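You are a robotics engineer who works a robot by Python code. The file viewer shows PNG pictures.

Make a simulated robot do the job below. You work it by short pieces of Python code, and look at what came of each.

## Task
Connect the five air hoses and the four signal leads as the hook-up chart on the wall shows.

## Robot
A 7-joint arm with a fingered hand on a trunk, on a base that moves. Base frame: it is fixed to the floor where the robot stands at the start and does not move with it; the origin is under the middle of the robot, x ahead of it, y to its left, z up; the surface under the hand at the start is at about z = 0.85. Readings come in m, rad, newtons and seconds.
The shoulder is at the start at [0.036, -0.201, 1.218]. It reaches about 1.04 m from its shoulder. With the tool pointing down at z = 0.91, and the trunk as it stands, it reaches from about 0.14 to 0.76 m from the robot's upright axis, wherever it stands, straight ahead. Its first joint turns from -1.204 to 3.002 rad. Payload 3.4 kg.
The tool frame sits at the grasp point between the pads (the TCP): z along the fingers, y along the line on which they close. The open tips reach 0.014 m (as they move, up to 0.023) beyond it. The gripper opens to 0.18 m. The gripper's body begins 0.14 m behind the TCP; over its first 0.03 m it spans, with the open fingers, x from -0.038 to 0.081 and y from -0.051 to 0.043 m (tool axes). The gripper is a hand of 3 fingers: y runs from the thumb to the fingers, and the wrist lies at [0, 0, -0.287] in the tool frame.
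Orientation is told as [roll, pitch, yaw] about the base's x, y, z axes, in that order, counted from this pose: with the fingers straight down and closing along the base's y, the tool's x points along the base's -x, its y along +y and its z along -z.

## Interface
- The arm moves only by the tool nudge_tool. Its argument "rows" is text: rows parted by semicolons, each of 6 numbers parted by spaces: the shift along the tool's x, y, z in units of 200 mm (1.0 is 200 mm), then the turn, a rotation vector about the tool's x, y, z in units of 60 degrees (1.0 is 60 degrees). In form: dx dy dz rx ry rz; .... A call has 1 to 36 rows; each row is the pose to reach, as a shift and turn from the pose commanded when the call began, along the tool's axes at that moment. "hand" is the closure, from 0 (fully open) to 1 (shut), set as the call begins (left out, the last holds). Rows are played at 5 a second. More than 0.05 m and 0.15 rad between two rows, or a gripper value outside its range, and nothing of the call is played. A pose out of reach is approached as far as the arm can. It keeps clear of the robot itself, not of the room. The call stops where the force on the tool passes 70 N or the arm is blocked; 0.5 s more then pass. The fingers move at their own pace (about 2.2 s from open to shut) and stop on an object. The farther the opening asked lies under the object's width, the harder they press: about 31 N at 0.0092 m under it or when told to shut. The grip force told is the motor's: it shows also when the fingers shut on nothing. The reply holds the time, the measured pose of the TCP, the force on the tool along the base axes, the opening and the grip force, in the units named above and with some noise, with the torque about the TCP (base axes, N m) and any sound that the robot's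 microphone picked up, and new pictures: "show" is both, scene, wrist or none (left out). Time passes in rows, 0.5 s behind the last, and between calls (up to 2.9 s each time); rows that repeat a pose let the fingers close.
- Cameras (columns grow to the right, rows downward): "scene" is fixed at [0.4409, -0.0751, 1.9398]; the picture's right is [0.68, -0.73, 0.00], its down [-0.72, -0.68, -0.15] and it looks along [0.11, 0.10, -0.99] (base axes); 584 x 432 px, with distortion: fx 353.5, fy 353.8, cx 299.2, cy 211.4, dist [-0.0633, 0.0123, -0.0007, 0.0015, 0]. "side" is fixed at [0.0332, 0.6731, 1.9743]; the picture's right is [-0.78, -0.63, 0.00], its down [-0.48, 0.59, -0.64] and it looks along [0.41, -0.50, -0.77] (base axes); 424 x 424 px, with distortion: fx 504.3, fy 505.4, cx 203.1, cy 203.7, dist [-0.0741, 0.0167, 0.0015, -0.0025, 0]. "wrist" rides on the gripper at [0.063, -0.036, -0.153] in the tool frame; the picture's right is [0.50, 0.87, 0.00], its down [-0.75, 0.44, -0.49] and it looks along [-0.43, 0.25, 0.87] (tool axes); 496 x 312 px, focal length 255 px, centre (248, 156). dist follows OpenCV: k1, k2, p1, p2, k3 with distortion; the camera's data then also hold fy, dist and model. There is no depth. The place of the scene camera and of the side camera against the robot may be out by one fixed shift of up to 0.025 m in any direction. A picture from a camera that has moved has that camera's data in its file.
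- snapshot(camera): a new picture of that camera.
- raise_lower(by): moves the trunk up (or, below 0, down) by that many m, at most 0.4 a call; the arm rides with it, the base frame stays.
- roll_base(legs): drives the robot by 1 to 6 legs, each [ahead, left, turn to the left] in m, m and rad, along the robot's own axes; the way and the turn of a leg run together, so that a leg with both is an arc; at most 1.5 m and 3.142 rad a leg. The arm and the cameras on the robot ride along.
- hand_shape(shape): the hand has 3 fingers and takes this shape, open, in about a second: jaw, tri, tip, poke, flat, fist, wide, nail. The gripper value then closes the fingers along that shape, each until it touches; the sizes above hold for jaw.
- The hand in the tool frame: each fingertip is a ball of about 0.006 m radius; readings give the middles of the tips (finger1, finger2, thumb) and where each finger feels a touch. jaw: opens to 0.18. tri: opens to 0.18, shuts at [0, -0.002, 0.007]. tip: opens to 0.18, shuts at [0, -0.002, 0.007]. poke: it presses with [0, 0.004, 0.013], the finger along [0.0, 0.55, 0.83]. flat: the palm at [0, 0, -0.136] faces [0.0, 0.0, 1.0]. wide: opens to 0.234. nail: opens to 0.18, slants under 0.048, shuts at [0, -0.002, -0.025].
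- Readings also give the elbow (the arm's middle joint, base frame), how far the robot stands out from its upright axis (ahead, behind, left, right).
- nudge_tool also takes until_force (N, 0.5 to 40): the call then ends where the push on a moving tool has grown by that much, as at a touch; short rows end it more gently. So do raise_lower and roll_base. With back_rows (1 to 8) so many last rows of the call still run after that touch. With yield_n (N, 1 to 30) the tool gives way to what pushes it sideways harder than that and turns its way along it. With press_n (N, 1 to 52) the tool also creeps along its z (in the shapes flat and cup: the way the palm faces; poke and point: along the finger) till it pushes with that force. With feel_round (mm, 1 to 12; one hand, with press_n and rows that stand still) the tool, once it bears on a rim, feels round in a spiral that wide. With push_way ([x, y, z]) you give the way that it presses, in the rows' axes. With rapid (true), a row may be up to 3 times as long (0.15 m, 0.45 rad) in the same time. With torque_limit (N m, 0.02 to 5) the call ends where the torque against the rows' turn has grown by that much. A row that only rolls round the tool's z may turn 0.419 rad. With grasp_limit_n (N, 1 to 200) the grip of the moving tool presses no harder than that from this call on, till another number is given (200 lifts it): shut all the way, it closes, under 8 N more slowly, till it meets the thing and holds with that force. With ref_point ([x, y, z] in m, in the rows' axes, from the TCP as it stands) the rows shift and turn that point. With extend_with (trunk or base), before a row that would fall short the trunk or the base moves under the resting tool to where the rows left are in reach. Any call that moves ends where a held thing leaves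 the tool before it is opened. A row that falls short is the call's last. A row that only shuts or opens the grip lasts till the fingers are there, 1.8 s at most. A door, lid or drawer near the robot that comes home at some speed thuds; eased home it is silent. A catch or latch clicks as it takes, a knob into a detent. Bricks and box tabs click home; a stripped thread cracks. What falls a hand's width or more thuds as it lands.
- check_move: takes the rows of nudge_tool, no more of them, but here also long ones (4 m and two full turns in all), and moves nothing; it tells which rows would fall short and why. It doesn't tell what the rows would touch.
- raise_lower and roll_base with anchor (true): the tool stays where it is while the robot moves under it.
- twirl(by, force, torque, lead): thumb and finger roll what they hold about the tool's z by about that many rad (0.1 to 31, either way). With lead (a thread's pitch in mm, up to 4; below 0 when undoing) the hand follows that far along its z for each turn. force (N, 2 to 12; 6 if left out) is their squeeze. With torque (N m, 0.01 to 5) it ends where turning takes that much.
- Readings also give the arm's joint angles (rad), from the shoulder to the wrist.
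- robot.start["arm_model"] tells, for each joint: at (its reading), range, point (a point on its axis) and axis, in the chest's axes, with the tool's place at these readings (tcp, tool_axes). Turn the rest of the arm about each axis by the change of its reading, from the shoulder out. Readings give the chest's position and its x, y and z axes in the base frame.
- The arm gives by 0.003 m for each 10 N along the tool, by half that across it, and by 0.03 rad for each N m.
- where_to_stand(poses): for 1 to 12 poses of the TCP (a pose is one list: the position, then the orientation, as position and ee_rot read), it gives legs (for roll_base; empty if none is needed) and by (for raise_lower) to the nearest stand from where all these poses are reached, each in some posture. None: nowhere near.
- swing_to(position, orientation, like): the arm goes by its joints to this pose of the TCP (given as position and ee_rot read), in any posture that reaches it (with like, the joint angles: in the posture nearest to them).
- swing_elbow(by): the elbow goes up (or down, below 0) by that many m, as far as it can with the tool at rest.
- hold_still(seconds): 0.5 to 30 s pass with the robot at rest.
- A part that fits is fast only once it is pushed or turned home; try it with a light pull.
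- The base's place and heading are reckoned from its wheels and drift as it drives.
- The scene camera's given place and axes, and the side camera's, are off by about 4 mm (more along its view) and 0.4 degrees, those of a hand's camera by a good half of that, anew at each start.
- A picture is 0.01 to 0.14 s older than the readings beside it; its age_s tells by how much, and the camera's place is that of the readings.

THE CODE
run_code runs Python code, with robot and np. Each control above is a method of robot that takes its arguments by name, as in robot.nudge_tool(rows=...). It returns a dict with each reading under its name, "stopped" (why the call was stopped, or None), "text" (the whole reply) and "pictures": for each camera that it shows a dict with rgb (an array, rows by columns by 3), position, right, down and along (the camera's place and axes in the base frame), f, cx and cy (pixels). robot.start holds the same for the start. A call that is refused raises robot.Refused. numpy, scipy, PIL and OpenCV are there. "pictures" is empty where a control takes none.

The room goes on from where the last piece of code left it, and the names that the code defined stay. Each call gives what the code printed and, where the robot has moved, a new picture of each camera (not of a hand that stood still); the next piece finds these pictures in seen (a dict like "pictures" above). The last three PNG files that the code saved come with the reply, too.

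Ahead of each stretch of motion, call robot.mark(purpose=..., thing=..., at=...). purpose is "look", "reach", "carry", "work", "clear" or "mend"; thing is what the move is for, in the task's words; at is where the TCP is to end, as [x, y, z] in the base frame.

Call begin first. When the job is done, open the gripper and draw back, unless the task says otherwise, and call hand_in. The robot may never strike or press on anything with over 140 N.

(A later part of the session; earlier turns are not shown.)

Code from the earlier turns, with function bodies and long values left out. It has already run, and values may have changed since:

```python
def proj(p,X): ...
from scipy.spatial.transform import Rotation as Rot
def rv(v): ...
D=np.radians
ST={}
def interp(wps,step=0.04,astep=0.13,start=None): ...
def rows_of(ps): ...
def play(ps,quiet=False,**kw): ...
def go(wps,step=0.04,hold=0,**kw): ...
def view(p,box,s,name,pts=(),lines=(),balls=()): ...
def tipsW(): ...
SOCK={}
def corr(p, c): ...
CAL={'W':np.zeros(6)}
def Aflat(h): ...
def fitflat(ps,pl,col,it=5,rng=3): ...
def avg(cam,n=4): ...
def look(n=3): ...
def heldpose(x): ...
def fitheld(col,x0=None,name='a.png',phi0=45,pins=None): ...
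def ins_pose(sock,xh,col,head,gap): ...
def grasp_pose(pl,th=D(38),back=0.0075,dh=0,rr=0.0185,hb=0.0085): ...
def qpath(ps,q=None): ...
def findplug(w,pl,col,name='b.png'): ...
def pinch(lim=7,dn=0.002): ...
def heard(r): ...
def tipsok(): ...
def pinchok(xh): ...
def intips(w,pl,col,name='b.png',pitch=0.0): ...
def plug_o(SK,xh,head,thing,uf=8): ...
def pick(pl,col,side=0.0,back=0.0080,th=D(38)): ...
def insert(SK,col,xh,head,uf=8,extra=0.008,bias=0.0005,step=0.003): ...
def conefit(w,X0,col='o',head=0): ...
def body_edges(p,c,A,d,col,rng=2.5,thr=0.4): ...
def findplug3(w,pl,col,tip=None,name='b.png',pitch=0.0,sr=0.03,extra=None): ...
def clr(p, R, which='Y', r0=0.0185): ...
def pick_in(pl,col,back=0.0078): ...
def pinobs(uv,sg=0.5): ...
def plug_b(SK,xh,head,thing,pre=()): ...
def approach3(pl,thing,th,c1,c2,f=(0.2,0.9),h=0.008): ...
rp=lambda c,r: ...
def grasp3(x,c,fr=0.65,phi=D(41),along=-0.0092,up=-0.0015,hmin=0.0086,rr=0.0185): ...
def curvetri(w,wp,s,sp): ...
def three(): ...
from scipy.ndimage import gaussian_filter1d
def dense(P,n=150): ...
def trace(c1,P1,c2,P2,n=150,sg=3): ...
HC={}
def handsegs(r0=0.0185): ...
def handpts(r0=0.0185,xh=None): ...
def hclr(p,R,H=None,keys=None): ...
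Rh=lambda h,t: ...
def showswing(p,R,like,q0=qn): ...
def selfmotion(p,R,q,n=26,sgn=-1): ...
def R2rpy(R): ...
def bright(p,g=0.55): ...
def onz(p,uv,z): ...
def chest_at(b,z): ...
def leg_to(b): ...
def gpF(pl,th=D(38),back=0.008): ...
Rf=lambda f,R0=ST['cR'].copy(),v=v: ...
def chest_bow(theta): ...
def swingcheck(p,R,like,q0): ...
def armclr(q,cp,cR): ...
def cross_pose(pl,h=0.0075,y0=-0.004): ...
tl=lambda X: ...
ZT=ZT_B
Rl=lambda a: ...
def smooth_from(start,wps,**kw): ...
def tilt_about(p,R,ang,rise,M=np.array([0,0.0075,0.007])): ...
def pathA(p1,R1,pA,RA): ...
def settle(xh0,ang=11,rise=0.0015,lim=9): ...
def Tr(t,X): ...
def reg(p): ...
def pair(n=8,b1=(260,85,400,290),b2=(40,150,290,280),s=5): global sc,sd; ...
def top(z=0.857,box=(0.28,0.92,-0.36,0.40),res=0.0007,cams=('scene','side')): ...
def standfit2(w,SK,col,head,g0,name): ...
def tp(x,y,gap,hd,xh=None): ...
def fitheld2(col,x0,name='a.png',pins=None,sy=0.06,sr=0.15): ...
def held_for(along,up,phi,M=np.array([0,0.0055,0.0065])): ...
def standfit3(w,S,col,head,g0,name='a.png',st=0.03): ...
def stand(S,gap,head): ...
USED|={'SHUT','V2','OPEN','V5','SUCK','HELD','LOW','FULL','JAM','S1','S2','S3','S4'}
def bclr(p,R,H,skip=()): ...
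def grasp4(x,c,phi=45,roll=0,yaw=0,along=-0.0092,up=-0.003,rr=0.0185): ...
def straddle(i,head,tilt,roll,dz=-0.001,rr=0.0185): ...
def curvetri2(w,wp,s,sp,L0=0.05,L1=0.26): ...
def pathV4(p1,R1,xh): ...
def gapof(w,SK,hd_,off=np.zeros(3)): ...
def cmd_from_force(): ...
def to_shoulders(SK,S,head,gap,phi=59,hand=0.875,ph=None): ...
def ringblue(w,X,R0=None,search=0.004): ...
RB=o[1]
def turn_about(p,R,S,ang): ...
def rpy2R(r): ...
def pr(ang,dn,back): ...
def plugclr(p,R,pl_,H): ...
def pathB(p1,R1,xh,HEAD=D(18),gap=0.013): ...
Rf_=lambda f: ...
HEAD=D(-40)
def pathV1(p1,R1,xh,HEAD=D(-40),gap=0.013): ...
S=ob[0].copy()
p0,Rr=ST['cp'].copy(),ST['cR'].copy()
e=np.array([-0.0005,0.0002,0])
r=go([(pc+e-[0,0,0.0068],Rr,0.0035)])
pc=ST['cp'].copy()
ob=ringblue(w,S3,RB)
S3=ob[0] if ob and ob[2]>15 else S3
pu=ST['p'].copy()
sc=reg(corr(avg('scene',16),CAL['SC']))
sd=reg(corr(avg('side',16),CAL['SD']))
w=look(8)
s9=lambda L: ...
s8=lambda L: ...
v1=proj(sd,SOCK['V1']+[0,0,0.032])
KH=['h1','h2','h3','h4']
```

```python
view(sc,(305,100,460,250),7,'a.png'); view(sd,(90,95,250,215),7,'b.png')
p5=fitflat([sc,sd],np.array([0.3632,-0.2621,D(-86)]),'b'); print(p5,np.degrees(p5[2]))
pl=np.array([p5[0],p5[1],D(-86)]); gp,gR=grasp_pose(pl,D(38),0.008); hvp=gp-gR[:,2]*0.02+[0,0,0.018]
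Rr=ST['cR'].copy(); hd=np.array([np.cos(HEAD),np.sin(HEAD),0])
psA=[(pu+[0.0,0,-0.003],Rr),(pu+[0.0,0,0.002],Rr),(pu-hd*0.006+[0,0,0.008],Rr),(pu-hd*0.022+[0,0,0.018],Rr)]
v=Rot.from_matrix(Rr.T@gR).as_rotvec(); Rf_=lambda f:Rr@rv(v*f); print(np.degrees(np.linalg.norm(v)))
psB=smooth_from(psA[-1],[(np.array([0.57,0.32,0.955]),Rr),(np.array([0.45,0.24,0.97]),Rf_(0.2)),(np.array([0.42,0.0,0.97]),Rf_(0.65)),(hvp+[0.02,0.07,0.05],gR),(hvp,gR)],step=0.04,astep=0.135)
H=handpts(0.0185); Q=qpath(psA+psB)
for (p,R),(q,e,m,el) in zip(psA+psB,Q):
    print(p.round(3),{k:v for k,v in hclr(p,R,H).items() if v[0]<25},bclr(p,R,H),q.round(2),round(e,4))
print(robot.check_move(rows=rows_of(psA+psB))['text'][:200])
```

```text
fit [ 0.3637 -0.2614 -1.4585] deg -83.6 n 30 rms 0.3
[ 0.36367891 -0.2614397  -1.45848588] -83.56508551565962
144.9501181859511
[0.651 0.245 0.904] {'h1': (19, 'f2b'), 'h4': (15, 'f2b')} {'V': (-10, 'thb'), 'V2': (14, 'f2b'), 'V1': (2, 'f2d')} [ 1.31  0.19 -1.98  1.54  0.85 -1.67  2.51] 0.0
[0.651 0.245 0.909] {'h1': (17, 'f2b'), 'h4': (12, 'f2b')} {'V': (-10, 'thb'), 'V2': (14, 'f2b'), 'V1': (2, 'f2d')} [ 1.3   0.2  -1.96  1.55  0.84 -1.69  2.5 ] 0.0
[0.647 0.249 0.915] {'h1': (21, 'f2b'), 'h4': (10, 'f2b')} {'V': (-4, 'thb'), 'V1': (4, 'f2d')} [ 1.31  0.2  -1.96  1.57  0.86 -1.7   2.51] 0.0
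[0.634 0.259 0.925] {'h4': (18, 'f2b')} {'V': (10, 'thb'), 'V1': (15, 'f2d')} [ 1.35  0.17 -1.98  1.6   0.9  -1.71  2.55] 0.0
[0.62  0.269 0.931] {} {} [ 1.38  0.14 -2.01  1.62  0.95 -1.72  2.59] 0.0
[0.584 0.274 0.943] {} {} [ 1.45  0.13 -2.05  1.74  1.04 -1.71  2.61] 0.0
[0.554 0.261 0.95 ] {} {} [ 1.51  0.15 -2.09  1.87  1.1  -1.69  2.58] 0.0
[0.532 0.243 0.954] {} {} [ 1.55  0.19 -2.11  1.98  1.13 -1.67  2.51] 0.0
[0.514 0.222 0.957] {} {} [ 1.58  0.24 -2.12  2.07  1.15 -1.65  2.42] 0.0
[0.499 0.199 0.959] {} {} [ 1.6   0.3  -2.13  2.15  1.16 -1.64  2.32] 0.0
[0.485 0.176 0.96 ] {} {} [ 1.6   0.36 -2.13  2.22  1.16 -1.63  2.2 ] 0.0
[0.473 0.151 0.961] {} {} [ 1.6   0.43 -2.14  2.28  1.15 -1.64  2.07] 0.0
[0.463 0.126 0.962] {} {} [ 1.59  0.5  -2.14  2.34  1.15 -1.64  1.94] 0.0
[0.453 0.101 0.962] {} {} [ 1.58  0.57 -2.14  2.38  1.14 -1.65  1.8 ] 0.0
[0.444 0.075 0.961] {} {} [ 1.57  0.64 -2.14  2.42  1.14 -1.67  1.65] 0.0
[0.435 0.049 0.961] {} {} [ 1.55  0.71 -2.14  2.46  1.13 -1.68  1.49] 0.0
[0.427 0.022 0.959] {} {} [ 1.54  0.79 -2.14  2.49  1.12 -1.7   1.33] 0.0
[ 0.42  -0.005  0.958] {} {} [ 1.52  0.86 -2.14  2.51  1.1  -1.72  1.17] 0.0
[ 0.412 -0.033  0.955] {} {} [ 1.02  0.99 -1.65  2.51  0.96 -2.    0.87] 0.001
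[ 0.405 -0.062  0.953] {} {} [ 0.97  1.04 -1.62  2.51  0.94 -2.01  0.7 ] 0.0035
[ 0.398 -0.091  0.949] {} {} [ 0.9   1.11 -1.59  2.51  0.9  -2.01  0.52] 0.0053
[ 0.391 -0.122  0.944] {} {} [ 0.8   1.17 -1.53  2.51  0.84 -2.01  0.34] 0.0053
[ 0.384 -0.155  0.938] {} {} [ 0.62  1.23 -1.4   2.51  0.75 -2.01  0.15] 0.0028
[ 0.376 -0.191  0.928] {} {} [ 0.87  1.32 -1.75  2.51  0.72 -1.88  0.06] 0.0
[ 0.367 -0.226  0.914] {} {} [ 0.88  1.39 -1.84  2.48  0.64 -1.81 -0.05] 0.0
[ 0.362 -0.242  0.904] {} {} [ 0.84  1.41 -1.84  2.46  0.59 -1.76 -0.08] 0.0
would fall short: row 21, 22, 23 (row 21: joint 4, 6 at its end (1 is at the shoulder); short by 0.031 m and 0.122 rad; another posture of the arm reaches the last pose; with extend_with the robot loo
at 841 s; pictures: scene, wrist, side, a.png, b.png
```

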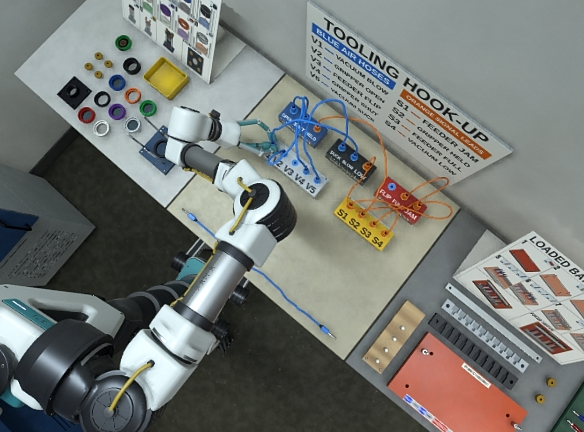

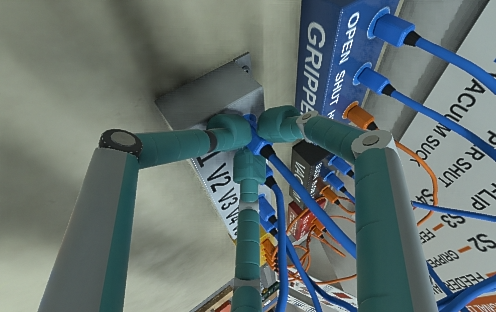

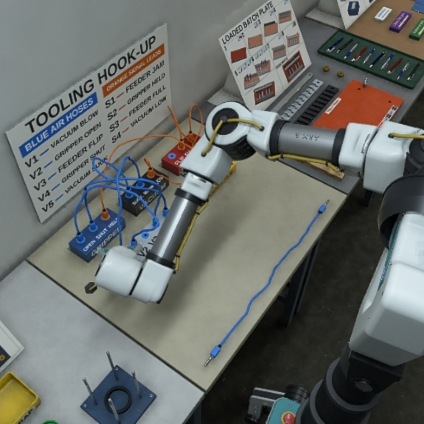

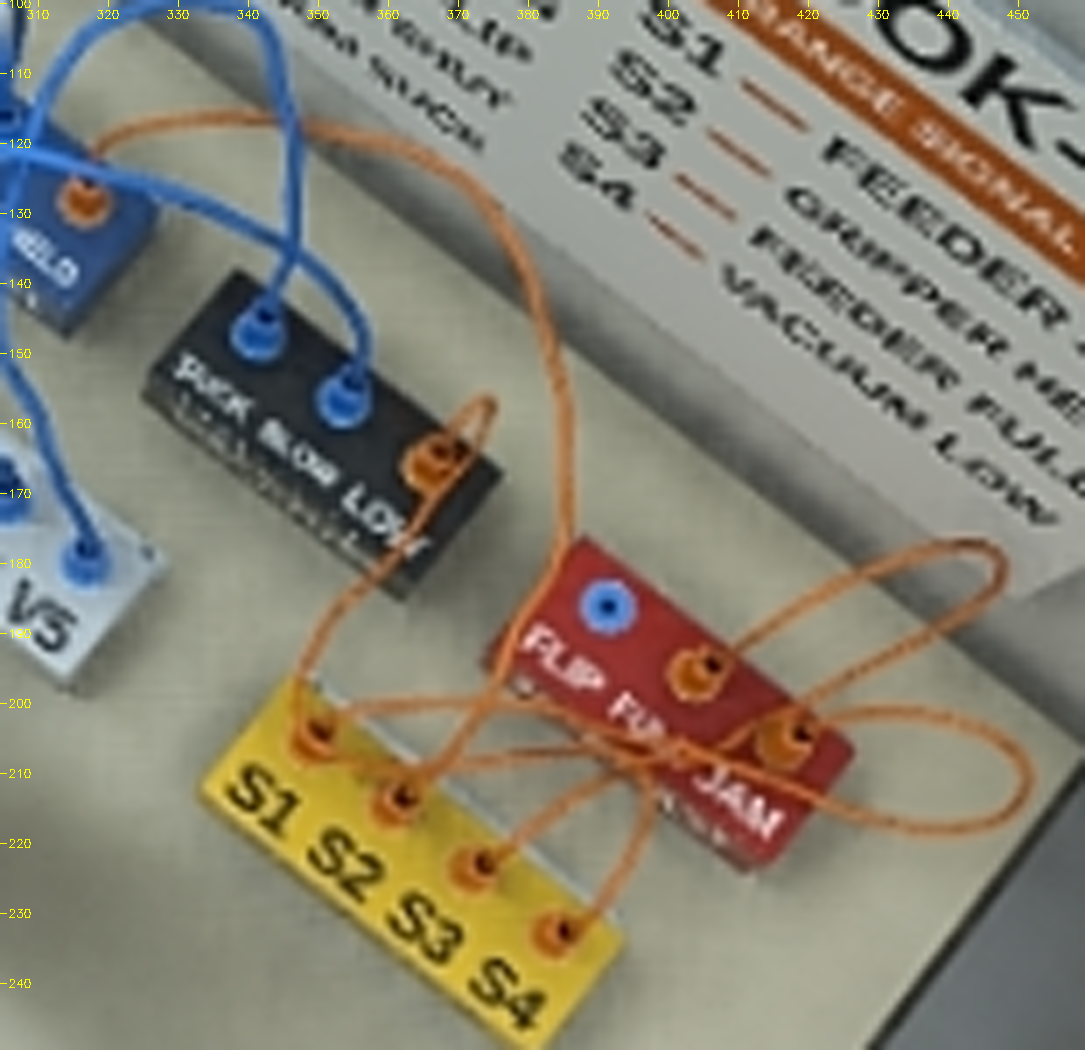

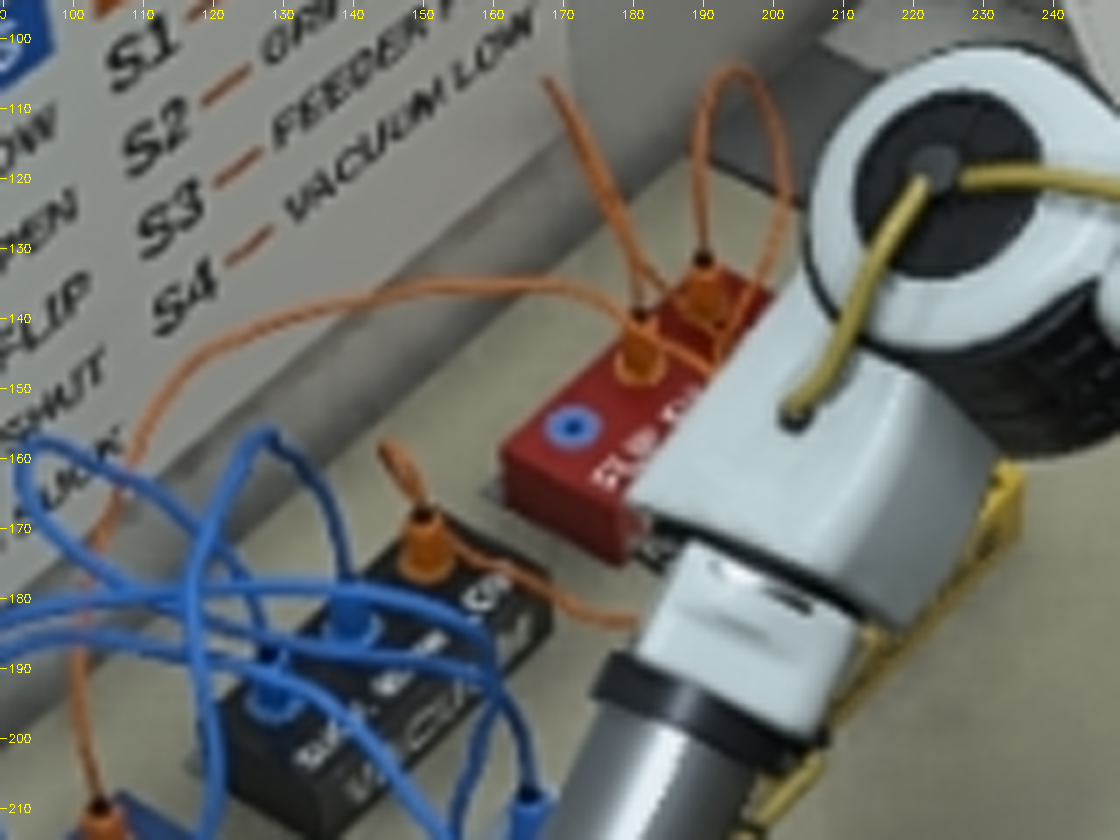

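```python
pl=np.array([0.3635,-0.2617,D(-85)]); gp,gR=grasp_pose(pl,D(38),0.008); hvp=gp-gR[:,2]*0.02+[0,0,0.018]
v=Rot.from_matrix(Rr.T@gR).as_rotvec(); Rf_=lambda f:Rr@rv(v*f)
psA=[(pu+[0.001,-0.0005,0.004],Rr),(pu-hd*0.003+[0,0,0.011],Rr),(pu-hd*0.02+[0,0,0.02],Rr)]
psB=smooth_from(psA[-1],[(np.array([0.57,0.32,0.955]),Rr),(np.array([0.48,0.24,0.96]),Rf_(0.2)),(np.array([0.53,-0.02,0.95]),Rf_(0.7)),(hvp+[0.07,0.06,0.04],gR),(hvp,gR)],step=0.04,astep=0.135)
print([min(hclr(p,R,H).values())[0] for p,R in psA+psB],[bclr(p,R,H) for p,R in psB if bclr(p,R,H)])
ST['cp']=pc.copy(); ST['cR']=Rr.copy()
t=robot.check_move(rows=rows_of(psA+psB))['text']; print(t[:200])
if t.startswith('every row'):
    robot.mark(purpose="clear",thing="air hose plug in V1",at=psA[-1][0].tolist())
    r=play([(pc+[0.0015,-0.001,0.005],Rr),(pc+[0.003,-0.0018,0.009],Rr)],grasp_limit_n=12)
    w=look(2); d0=ST['p']-pu; print(d0)
    r=play(psA+psB[:1],hand=0.87); print(heard(r))
    if not r['stopped'] and np.linalg.norm(r['force'])<4:
        robot.mark(purpose="reach",thing="air hose for V3 to FEEDER FLIP (right plug)",at=gp.tolist())
        r=play(psB[1:]+[psB[-1]]); w=look(6); pl=findplug(w,pl,'b')
```

```text
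[11, 9, 17, 32, 56, 58, 53, 50, 50, 55, 65, 77, 87, 101, 115, 127, 142, 159, 175, 181, 192, 209, 231, 258, 272] []
every row is in reach
fingertips at the last pose, as now bent (base frame): [[0.352, -0.239, 0.897], [0.372, -0.238, 0.898], [0.362, -0.247, 0.906]]
t 842.2 stop None p [0.6528, 0.2437, 0.9064] rpy [0.689, -0.002, -2.27] F [-2.8, 3.4, 0.8] T [0.02, -0.02, -0.03] w 0.0124 gf 11.8
   tips [[0.0112, 0.0038, 0.0064], [-0.0107, 0.0032, 0.0059], [-0.0002, -0.0019, 0.0034]] q [1.403, 0.162, -2.087, 1.569, 0.962, -1.602, 2.569]
   > touch: [[0.0075, 0.0042, 0.0065], [-0.0068, 0.0033, 0.0059], [-0.0015, -0.0005, 0.0066]]
   > joints allow a turn about the tool's z of: [1.571, -5.76]
   > stops so far: 1, the hardest at 72 N
[ 0.00133193 -0.00049256  0.00068349]
t 843.7 stop None p [0.6232, 0.2654, 0.9311] rpy [0.705, -0.003, -2.268] F [-0.7, 0.1, -0.1] T [0.0, 0.01, -0.01] w 0.0243 gf 0.1
   tips [[0.0161, 0.0084, 0.0075], [-0.0149, 0.0088, 0.0074], [-0.0002, -0.0175, 0.0072]] q [1.424, 0.119, -2.059, 1.63, 0.998, -1.689, 2.623]
   > joints allow a turn about the tool's z of: [0.873, -5.76]
   > stops so far: 1, the hardest at 72 N
[]
t 848.5 stop None p [0.3632, -0.2441, 0.9052] rpy [-0.662, 0.002, 0.087] F [0.2, -0.3, -0.1] T [0.03, 0.0, 0.0] w 0.023 gf 0.0
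   tips [[0.0161, 0.0084, 0.0075], [-0.0149, 0.0088, 0.0074], [-0.0001, -0.0183, 0.0069]] q [1.176, 1.388, -2.208, 2.484, 0.607, -1.752, -0.023]
   > joints allow a turn about the tool's z of: [2.967, -2.967]
   > stops so far: 1, the hardest at 72 N
blob [ 0.3651 -0.2724  0.8576]
plug [ 0.3624 -0.2635 -1.4838] deg -85.0 n 97 rms 0.2
at 848 s; pictures: scene, wrist, side, b.png
```

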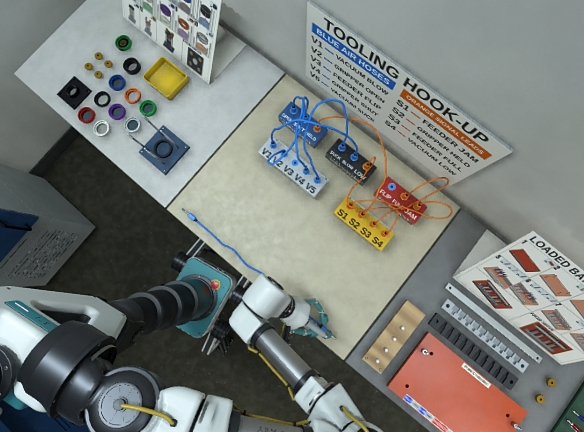

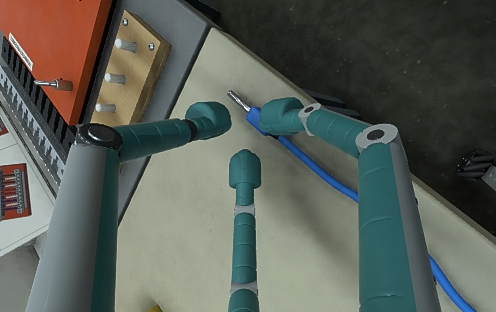

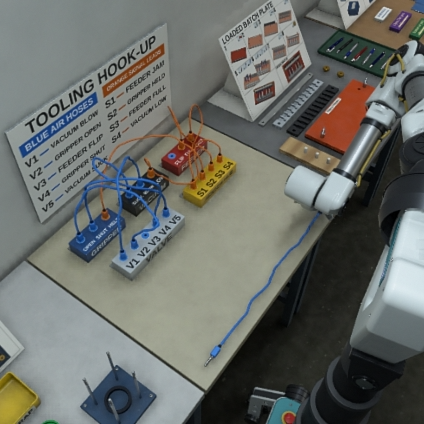

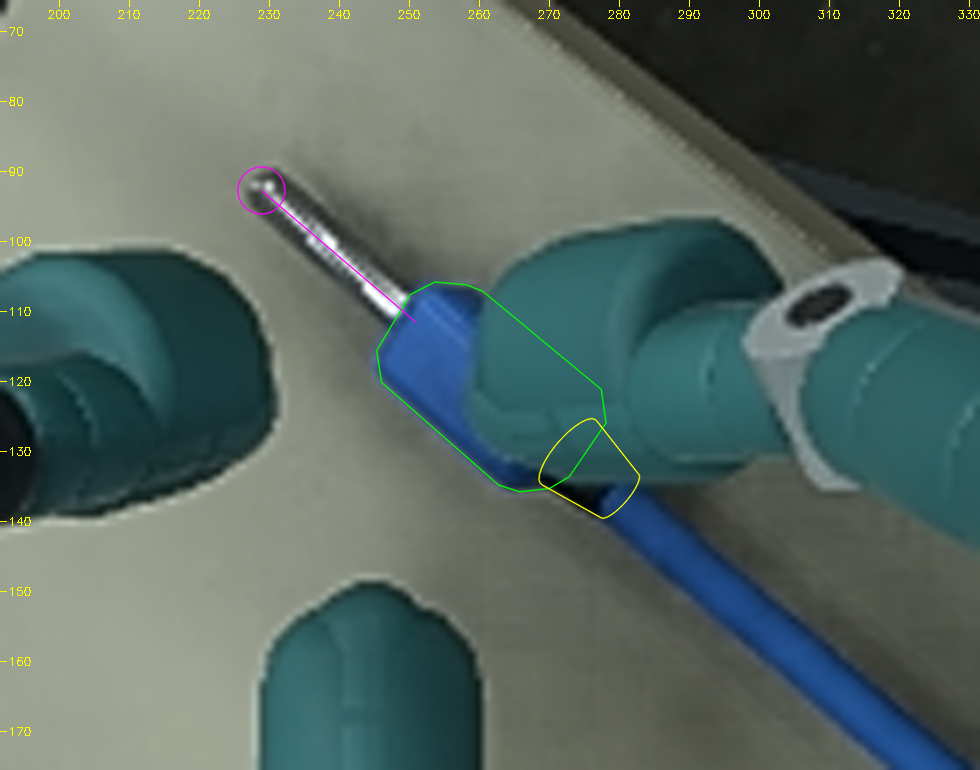

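```python
from scipy.interpolate import PchipInterpolator
def Aof(az,el,ro): return Aflat(az+np.pi)@rv([0,el,0])@rv([ro,0,0])
def keypath(keys,xh,step=0.035,astep=0.12):
    # keys: rows of (plug centre xyz, hose azimuth, elevation, roll) ; returns tool poses
    K_=np.array(keys,float); c,A=heldpose(xh); u=np.r_[0,np.cumsum(np.maximum(np.linalg.norm(np.diff(K_[:,:3],axis=0),axis=1)/step,np.linalg.norm(np.diff(K_[:,3:],axis=0),axis=1)/astep))]
    ts=np.linspace(0,u[-1],301); Y=PchipInterpolator(u,K_)(ts); Ys=gaussian_filter1d(np.vstack([2*Y[0]-Y[40:0:-1],Y,2*Y[-1]-Y[-2:-42:-1]]),8,axis=0)[40:-40]
    def pose(y): R=Aof(*y[3:])@A.T; return y[:3]-R@c,R
    E=[pose(y) for y in Ys]; cost=np.r_[0,np.cumsum([max(np.linalg.norm(b[0]-a[0])/step,np.linalg.norm(Rot.from_matrix(a[1].T@b[1]).as_rotvec())/astep) for a,b in zip(E,E[1:])])]
    m=int(np.ceil(cost[-1]))+1; k=np.r_[0.5,np.ones(m-2),0.5]; k=np.cumsum(k)/k.sum()*cost[-1]
    return [pose(np.array([np.interp(x,cost,Ys[:,j]) for j in range(6)])) for x in k]
def params(A,az0):
    a=A[:,0]; el=np.arcsin(np.clip(-a[2],-1,1)); az=np.arctan2(-a[1],-a[0]) if abs(a[2])<0.99 else az0; B=Aof(az,el,0).T@A; return az,el,np.arctan2(B[2,1],B[1,1])
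xe=held_for(-0.008,0.001,51); Hh=handpts(0.012,xe); KO=['o1','o2','o3','o4']
for hd_ in (0,10,20,30,40):
    print(hd_,[{k:v for k,v in hclr(*ins_pose(SOCK['FLIP'],xe,'b',D(hd_),g),Hh,KO).items() if v[0]<12} for g in (0.012,-0.018)],bclr(*ins_pose(SOCK['FLIP'],xe,'b',D(hd_),-0.028),Hh))
HEAD=D(22); pe,Re=ins_pose(SOCK['FLIP'],xe,'b',HEAD,0.012); print(np.degrees(params(Re@heldpose(xe)[1],D(138))))
def pathF(p1,R1,xh,HEAD=D(22),gap=0.012):
    c,A=heldpose(xh); pe,Re=ins_pose(SOCK['FLIP'],xh,'b',HEAD,gap); ce=pe+Re@c; c1=p1+R1@c; a1=params(R1@A,0); ae=params(Re@A,D(138)); rr=ae[2]
    return keypath([np.r_[c1,a1],np.r_[c1+[0.02,0.005,0.05],D(98),D(3),rr*0.03],np.r_[0.53,-0.235,1.01,D(112),D(12),rr*0.18],np.r_[0.70,-0.205,1.085,D(128),D(26),rr*0.42],np.r_[0.785,-0.165,1.085,D(135),D(50),rr*0.68],np.r_[ce+[-0.004,-0.012,0.065],D(138),D(82),rr*0.95],np.r_[ce,ae]],xh)
gp,gR=grasp_pose(pl,D(38),0.008); p1,R1=tilt_about(gp,gR,D(11),0.0015); ps=pathF(p1,R1,xe); Q=qpath(ps); c,A=heldpose(xe)
for (p,R),(q,e,m,el) in zip(ps,Q):
    Pw=p+Hh[0][:,:3]@R.T
    print(p.round(3),'hose',(-R@A[:,0]).round(2),'z',R[:,2].round(2),'low',round((Pw[:,2]-Hh[0][:,3]).min()-ZT,3),q.round(2),round(e,4),{k:v for k,v in hclr(p,R,Hh).items() if v[0]<15})
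print(np.abs(ps[-1][0]-pe).max(),robot.check_move(rows=rows_of([(gp,gR),(p1,R1)]+ps))['text'][:200])
```

```text
0 [{'o2': (8, 'thm'), 'o4': (-4, 'f1m')}, {'o2': (0, 'thm'), 'o4': (0, 'thp')}] {'R': (-3, 'pin'), 'FULL': (7, 'f2b')}
10 [{'o2': (5, 'thm'), 'o4': (-4, 'f1m')}, {'o1': (9, 'f2m'), 'o2': (4, 'thm'), 'o3': (5, 'thm'), 'o4': (-4, 'f1p')}] {'R': (-3, 'pin'), 'FULL': (6, 'f2b')}
20 [{'o1': (9, 'thp'), 'o2': (3, 'thm'), 'o4': (-6, 'f1m')}, {'o1': (-5, 'thp'), 'o2': (6, 'thm'), 'o3': (-3, 'thm'), 'o4': (-8, 'f1p')}] {'R': (-3, 'pin'), 'FULL': (8, 'f2b')}
30 [{'o1': (8, 'thm'), 'o2': (4, 'thm'), 'o4': (-6, 'f1m')}, {'o1': (-2, 'thp'), 'o2': (5, 'thm'), 'o3': (-7, 'thm'), 'o4': (-1, 'f1p')}] {'R': (-3, 'pin'), 'FULL': (10, 'f2b')}
40 [{'o1': (10, 'thm'), 'o2': (6, 'thm'), 'o3': (7, 'thm'), 'o4': (0, 'f1m')}, {'o1': (-3, 'thm'), 'o2': (1, 'thm'), 'o3': (-7, 'thp'), 'o4': (6, 'f1p')}] {'R': (-3, 'pin'), 'FULL': (13, 'f2b')}
[138.  90. 116.]
[ 0.367 -0.253  0.888] hose [-0.1   0.99  0.04] z [ 0.09 -0.75 -0.66] low 0.016 [ 1.    1.24 -2.13  2.36  0.57 -1.91  0.07] 0.0 {}
[ 0.381 -0.249  0.919] hose [-0.14  0.99  0.05] z [ 0.14 -0.73 -0.67] low 0.046 [ 1.02  1.3  -2.09  2.44  0.52 -1.94  0.02] 0.0 {}
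[ 0.402 -0.246  0.945] hose [-0.18  0.98  0.07] z [ 0.2  -0.7  -0.68] low 0.072 [ 1.01  1.35 -2.03  2.49  0.47 -1.94 -0.05] 0.0 {}
[ 0.428 -0.242  0.966] hose [-0.23  0.97  0.1 ] z [ 0.26 -0.67 -0.7 ] low 0.092 [ 1.    1.4  -1.94  2.51  0.42 -1.91 -0.13] 0.0 {}
[ 0.457 -0.238  0.984] hose [-0.27  0.95  0.13] z [ 0.32 -0.63 -0.71] low 0.11 [ 0.7   1.45 -1.56  2.51  0.37 -1.87 -0.23] 0.0007 {}
[ 0.486 -0.234  1.001] hose [-0.31  0.94  0.16] z [ 0.38 -0.58 -0.72] low 0.126 [ 0.74  1.49 -1.52  2.51  0.37 -1.79 -0.28] 0.0 {}
[ 0.516 -0.23   1.017] hose [-0.36  0.91  0.2 ] z [ 0.43 -0.52 -0.73] low 0.141 [ 0.76  1.53 -1.48  2.5   0.37 -1.69 -0.32] 0.0 {}
[ 0.546 -0.226  1.033] hose [-0.4   0.89  0.23] z [ 0.49 -0.46 -0.74] low 0.156 [ 0.79  1.57 -1.43  2.48  0.39 -1.58 -0.35] 0.0 {}
[ 0.576 -0.223  1.049] hose [-0.44  0.86  0.27] z [ 0.54 -0.4  -0.74] low 0.172 [ 0.82  1.6  -1.4   2.45  0.41 -1.46 -0.38] 0.0 {}
[ 0.605 -0.219  1.064] hose [-0.48  0.83  0.3 ] z [ 0.59 -0.33 -0.74] low 0.187 [ 0.85  1.62 -1.36  2.41  0.43 -1.35 -0.4 ] 0.0 {}
[ 0.636 -0.215  1.078] hose [-0.51  0.79  0.34] z [ 0.63 -0.26 -0.73] low 0.2 [ 0.87  1.63 -1.33  2.36  0.46 -1.22 -0.41] 0.0 {}
[ 0.667 -0.209  1.09 ] hose [-0.54  0.74  0.39] z [ 0.67 -0.18 -0.72] low 0.209 [ 0.89  1.64 -1.31  2.29  0.5  -1.09 -0.4 ] 0.0 {}
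[ 0.695 -0.203  1.094] hose [-0.55  0.7   0.45] z [ 0.69 -0.1  -0.71] low 0.212 [ 0.91  1.62 -1.3   2.22  0.52 -0.97 -0.37] 0.0 {}
[ 0.716 -0.197  1.094] hose [-0.55  0.66  0.51] z [ 0.71 -0.04 -0.7 ] low 0.21 [ 0.91  1.61 -1.3   2.16  0.55 -0.87 -0.32] 0.0 {}
[ 0.735 -0.19   1.094] hose [-0.54  0.61  0.58] z [ 0.72  0.02 -0.69] low 0.207 [ 0.92  1.58 -1.29  2.1   0.59 -0.79 -0.26] 0.0 {}
[ 0.751 -0.183  1.094] hose [-0.52  0.56  0.64] z [ 0.72  0.07 -0.69] low 0.205 [ 0.93  1.56 -1.28  2.05  0.63 -0.72 -0.21] 0.0 {}
[ 0.763 -0.176  1.094] hose [-0.5   0.51  0.7 ] z [ 0.73  0.11 -0.68] low 0.202 [ 0.93  1.53 -1.27  2.01  0.68 -0.68 -0.15] 0.0 {}
[ 0.773 -0.169  1.093] hose [-0.46  0.46  0.76] z [ 0.72  0.14 -0.67] low 0.199 [ 0.94  1.51 -1.26  1.98  0.72 -0.65 -0.08] 0.0 {}
[ 0.78  -0.164  1.091] hose [-0.42  0.41  0.81] z [ 0.72  0.17 -0.67] low 0.195 [ 0.94  1.49 -1.25  1.95  0.75 -0.63 -0.01] 0.0 {}
[ 0.786 -0.158  1.085] hose [-0.38  0.36  0.85] z [ 0.71  0.19 -0.67] low 0.187 [ 0.93  1.47 -1.25  1.93  0.78 -0.62  0.08] 0.0 {}
[ 0.79  -0.154  1.076] hose [-0.32  0.3   0.9 ] z [ 0.71  0.2  -0.68] low 0.176 [ 0.92  1.45 -1.24  1.9   0.81 -0.61  0.16] 0.0 {}
[ 0.795 -0.149  1.064] hose [-0.27  0.25  0.93] z [ 0.69  0.21 -0.69] low 0.163 [ 0.92  1.42 -1.24  1.88  0.83 -0.61  0.25] 0.0 {}
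[ 0.798 -0.143  1.049] hose [-0.21  0.19  0.96] z [ 0.67  0.22 -0.71] low 0.146 [ 0.91  1.39 -1.23  1.84  0.86 -0.62  0.33] 0.0 {}
[ 0.802 -0.138  1.03 ] hose [-0.15  0.13  0.98] z [ 0.65  0.22 -0.73] low 0.127 [ 0.9   1.35 -1.23  1.81  0.89 -0.63  0.4 ] 0.0 {}
[ 0.805 -0.131  1.004] hose [-0.08  0.07  0.99] z [ 0.62  0.23 -0.75] low 0.099 [ 0.89  1.3  -1.23  1.75  0.93 -0.64  0.47] 0.0 {'o4': (13, 'f1m')}
[ 0.808 -0.125  0.971] hose [-0.02  0.02  1.  ] z [ 0.6   0.23 -0.77] low 0.065 [ 0.87  1.25 -1.24  1.69  0.95 -0.63  0.51] 0.0 {'o4': (-4, 'f1m')}
[ 0.809 -0.122  0.954] hose [-0.  0.  1.] z [ 0.58  0.24 -0.78] low 0.049 [ 0.86  1.22 -1.24  1.65  0.96 -0.62  0.52] 0.0 {'o4': (-6, 'f1m'), 'o2': (3, 'thm'), 'o1': (9, 'thp')}
1.1102230246251565e-16 every row is in reach
fingertips at the last pose, as now bent (base frame): [[0.812, -0.102, 0.954], [0.824, -0.13, 0.954], [0.799, -0.124, 0.937]]
at 848 s; pictures: scene, wrist, side
```

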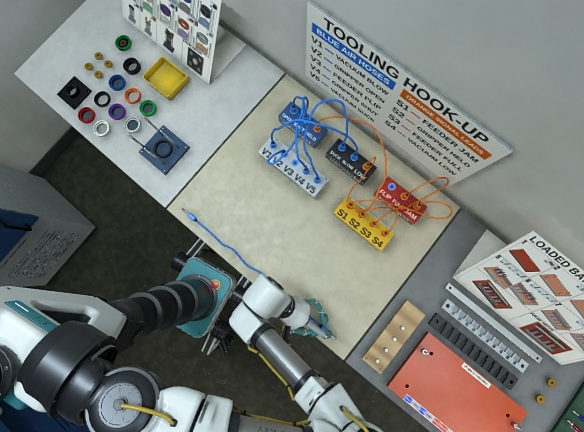

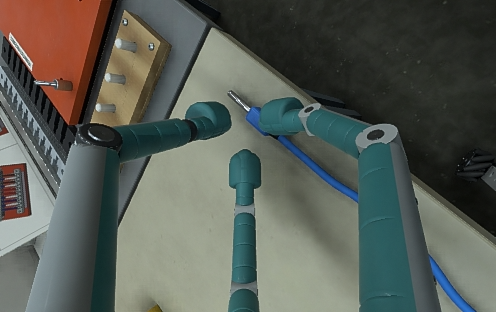

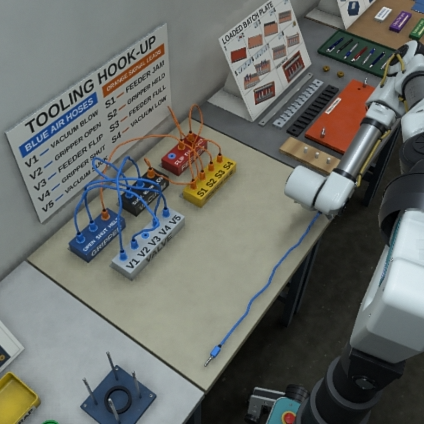

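```python
def pathF(p1,R1,xh,HEAD=D(22),gap=0.012):
    c,A=heldpose(xh); pe,Re=ins_pose(SOCK['FLIP'],xh,'b',HEAD,gap); ce=pe+Re@c; c1=p1+R1@c; a1=params(R1@A,0); ae=params(Re@A,D(138)); rr=ae[2]
    return keypath([np.r_[c1,a1],np.r_[c1+[0.022,0.005,0.04],D(98),D(3),rr*0.03],np.r_[0.54,-0.235,0.985,D(112),D(12),rr*0.18],np.r_[0.70,-0.205,1.075,D(128),D(26),rr*0.42],np.r_[0.785,-0.168,1.08,D(135),D(50),rr*0.68],np.r_[ce+[-0.002,-0.016,0.06],D(138),D(82),rr*0.95],np.r_[ce,ae]],xh)
robot.mark(purpose="reach",thing="air hose for V3 to FEEDER FLIP (right plug)",at=gp.tolist())
r=play(interp([(gp-gR[:,2]*0.012,gR,0.012),(gp+[0,0,0.002],gR,0.005),(gp-[0,0,0.004],gR,0.003)]))
w=look(); print('tips h',[round(float(t[2]-ZT)*1e3,1) for t in tipsW()]); pl,T=intips(w,pl,'b'); xh0=None
if tipsok() and -0.0122<T[:2,0].mean()<-0.0078 and abs(T[:2,1].mean())<0.003:
    w=pinch(); xh0=fitheld('b',phi0=41); c,A=heldpose(xh0); T=(np.array(ST['r']['fingertips'])-c)@A
    if pinchok(xh0) and T[:2,0].mean()<-0.0045:
        robot.mark(purpose='carry',thing='air hose, right plug to FEEDER FLIP',at=pe.tolist())
        xh1=settle(xh0)
    else: print('POOR PINCH')
else: print('NOT PINCHED')
```

```text
t 850.7 stop None p [0.361, -0.2554, 0.8668] rpy [-0.662, 0.002, 0.084] F [0.2, 1.2, 5.6] T [0.01, 0.01, 0.0] w 0.022 gf 0.0
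   tips [[0.0157, 0.0072, 0.0075], [-0.0156, 0.0064, 0.0067], [-0.0001, -0.0183, 0.0069]] q [1.045, 1.36, -2.155, 2.388, 0.548, -1.679, -0.016]
   > touch: [[0.0137, 0.0106, 0.0135], [-0.0132, 0.0104, 0.0144], -]
   > joints allow a turn about the tool's z of: [2.967, -2.967]
   > stops so far: 1, the hardest at 72 N
tips h [7.0, 8.1, 23.2]
plug [ 0.3642 -0.2633  0.8577] deg [-85.6   0.4   0.1] n 143 rms 0.34
tips in plug frame [[-8.9, -16.6, -0.1], [-9.0, 14.7, 1.0], [10.6, -0.6, 16.2]]
t 851.5 stop None p [0.3624, -0.2551, 0.8659] rpy [-0.666, 0.0, 0.084] F [-0.5, 0.6, 8.0] T [-0.08, 0.01, 0.02] w 0.0143 gf 5.1
   tips [[0.0121, 0.0043, 0.0066], [-0.0119, 0.004, 0.0071], [0.0004, -0.013, 0.0073]] q [1.042, 1.358, -2.155, 2.382, 0.545, -1.679, -0.012]
   > mean force: [0.15, 1.18, 7.76]
   > touch: [[0.0073, 0.0049, 0.0068], [-0.0068, 0.0052, 0.0081], [0.0003, -0.0115, 0.011]]
   > joints allow a turn about the tool's z of: [2.967, -2.967]
   > stops so far: 1, the hardest at 72 N
tips h [7.7, 7.5, 17.9]
held: phi 39.9 yaw 0.2 roll 0.3 sd [0.9 0.4 0.8] tips in plug frame mm [[-6.7, -12.0, 0.9], [-6.1, 12.0, 0.6], [7.1, -0.3, 11.4]] n 62 21 rms 0.25
t 852.8 stop None p [0.3624, -0.2539, 0.8663] rpy [-0.854, 0.002, 0.087] F [0.3, -0.1, 2.2] T [0.01, -0.02, -0.02] w 0.0136 gf 9.0
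   tips [[0.0109, 0.0035, 0.0062], [-0.0115, 0.0041, 0.0067], [-0.0004, -0.0075, 0.0054]] q [0.995, 1.19, -2.161, 2.314, 0.602, -1.883, 0.112]
   > touch: [[0.0073, 0.0037, 0.0059], [-0.0069, 0.0037, 0.0053], [0.0005, -0.0051, 0.0077]]
   > joints allow a turn about the tool's z of: [3.142, -3.142]
   > stops so far: 1, the hardest at 72 N
held: phi 47.3 yaw -0.3 roll -0.4 sd [1.1 0.4 0.9] tips in plug frame mm [[-6.7, -11.2, 1.7], [-6.9, 11.2, 1.0], [0.1, 0.1, 10.4]] n 44 22 rms 0.45
[[ 0.0109  0.0035  0.0062]
 [-0.0115  0.0041  0.0067]
 [-0.0004 -0.0075  0.0054]] tips h [9.2, 8.4, 18.0]
at 853 s; pictures: scene, wrist, side, b.png, a.png, c.png
```

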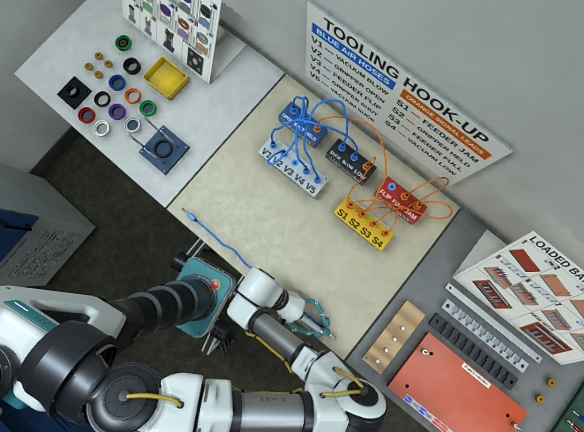

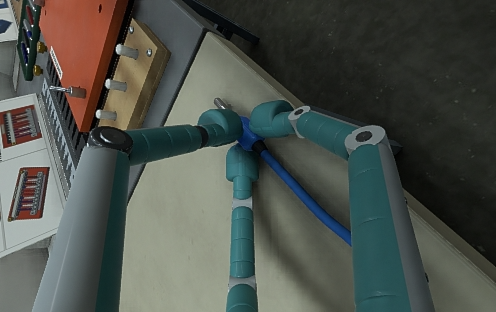

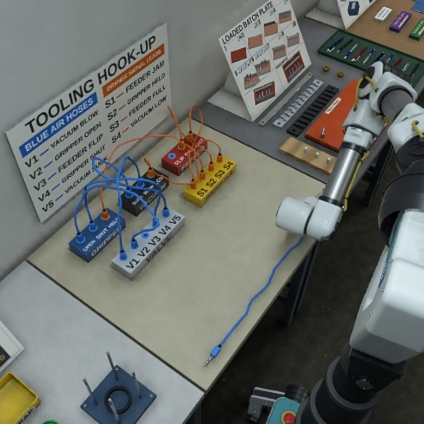

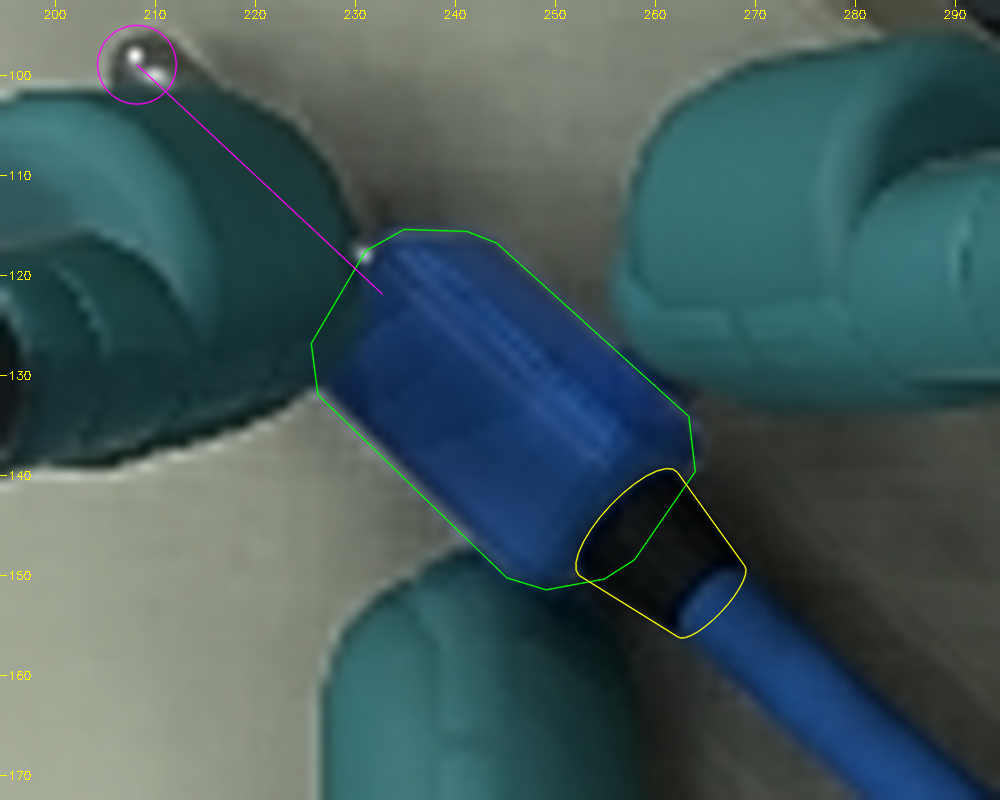

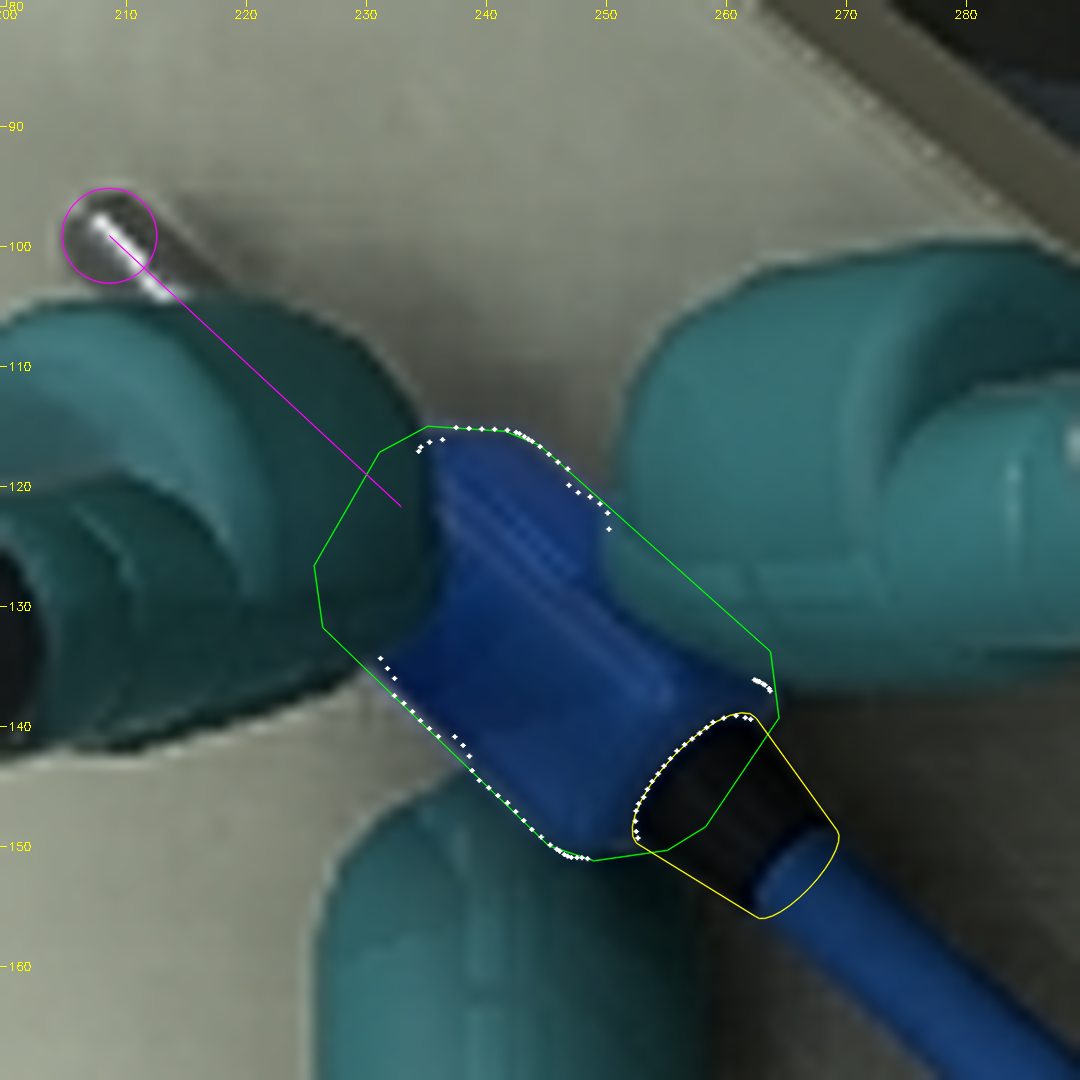

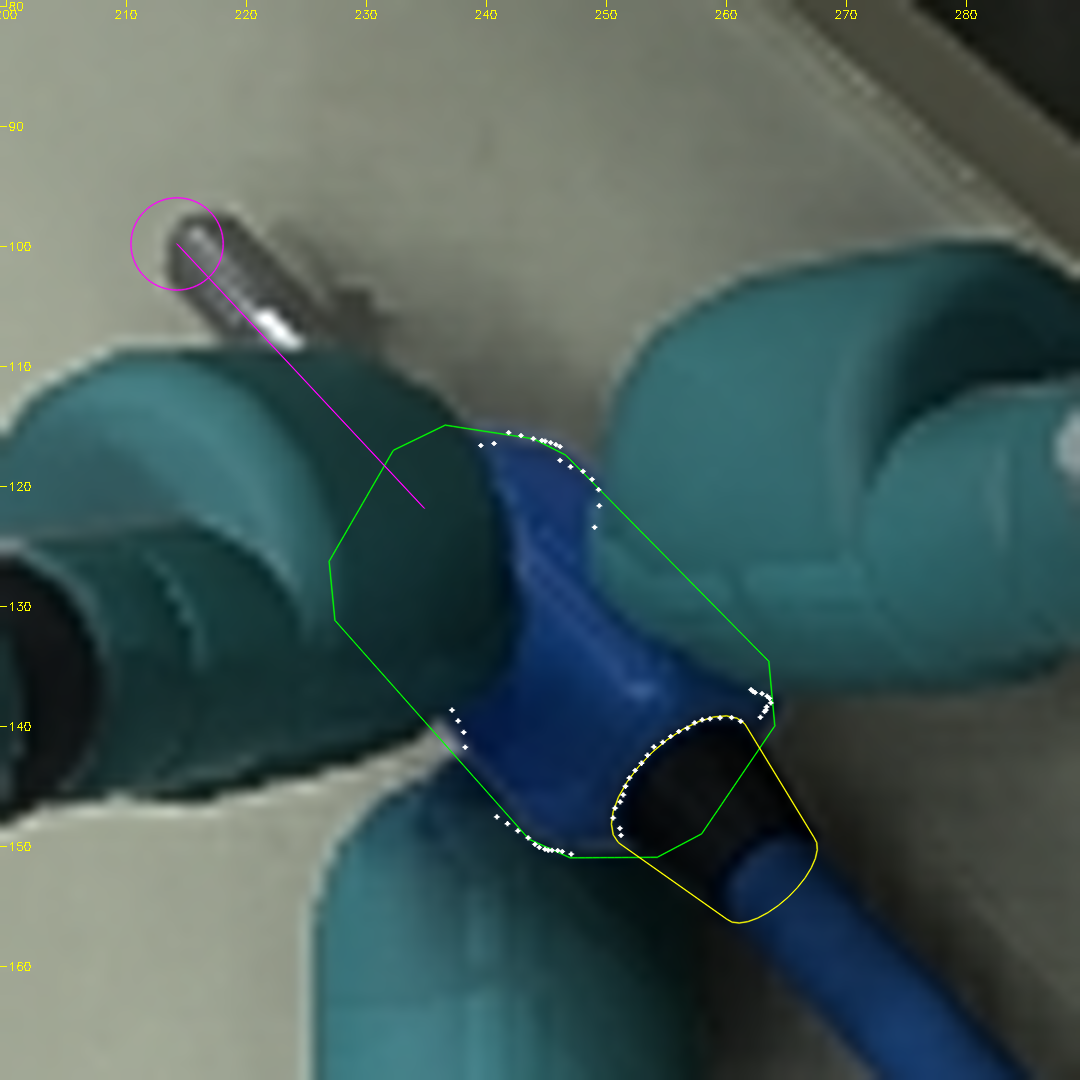

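```python
xa=xh1.copy(); xa[3]=D(52); xa[4]=D(2); xa[5]=0
ps=pathF(ST['cp'].copy(),ST['cR'].copy(),xa,HEAD); print(len(ps),ps[0][0]-ST['cp'])
t=robot.check_move(rows=rows_of(ps))['text']; print(t[:160])
if t.startswith('every row'):
    r=play(ps+[ps[-1]],grasp_limit_n=11); w=look(8); xh2=fitheld2('b',xa,name='a.png')
    view(w,(150,40,350,200),6,'b.png',pts=[SOCK[n] for n in ('FLIP','FULL')])
```

```text
26 [0.00797102 0.00184811 0.01535017]
every row is in reach
fingertips at the last pose, as now bent (base frame): [[0.81, -0.107, 0.952], [0.819, -0.127, 0.951], [0.805, -0.12, 0.945]]
t 859.4 stop None p [0.8079, -0.1172, 0.9535] rpy [0.668, 0.03, -1.185] F [0.5, 0.2, -0.4] T [-0.02, 0.0, -0.01] w 0.0102 gf 11.0
   tips [[0.011, 0.0019, 0.0059], [-0.0112, 0.0046, 0.0061], [0.0, -0.0042, 0.0053]] q [1.312, 1.241, -1.819, 1.669, 0.998, -0.483, 0.672]
   > touch: [[0.0079, 0.0033, 0.0066], [-0.0061, 0.0041, 0.0067], [-0.0003, -0.001, 0.0069]]
   > joints allow a turn about the tool's z of: [2.443, -4.014]
   > stops so far: 1, the hardest at 72 N
held: phi 57.2 yaw 7.7 roll -7.4 sd [3.  1.4 5.2] tips [[-8.3, -11.2, 4.9], [-6.6, 11.1, 5.4], [-4.1, -1.4, 11.7]] n 33 47 rms 0.38
at 859 s; pictures: scene, wrist, side, a.png, b.png
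```

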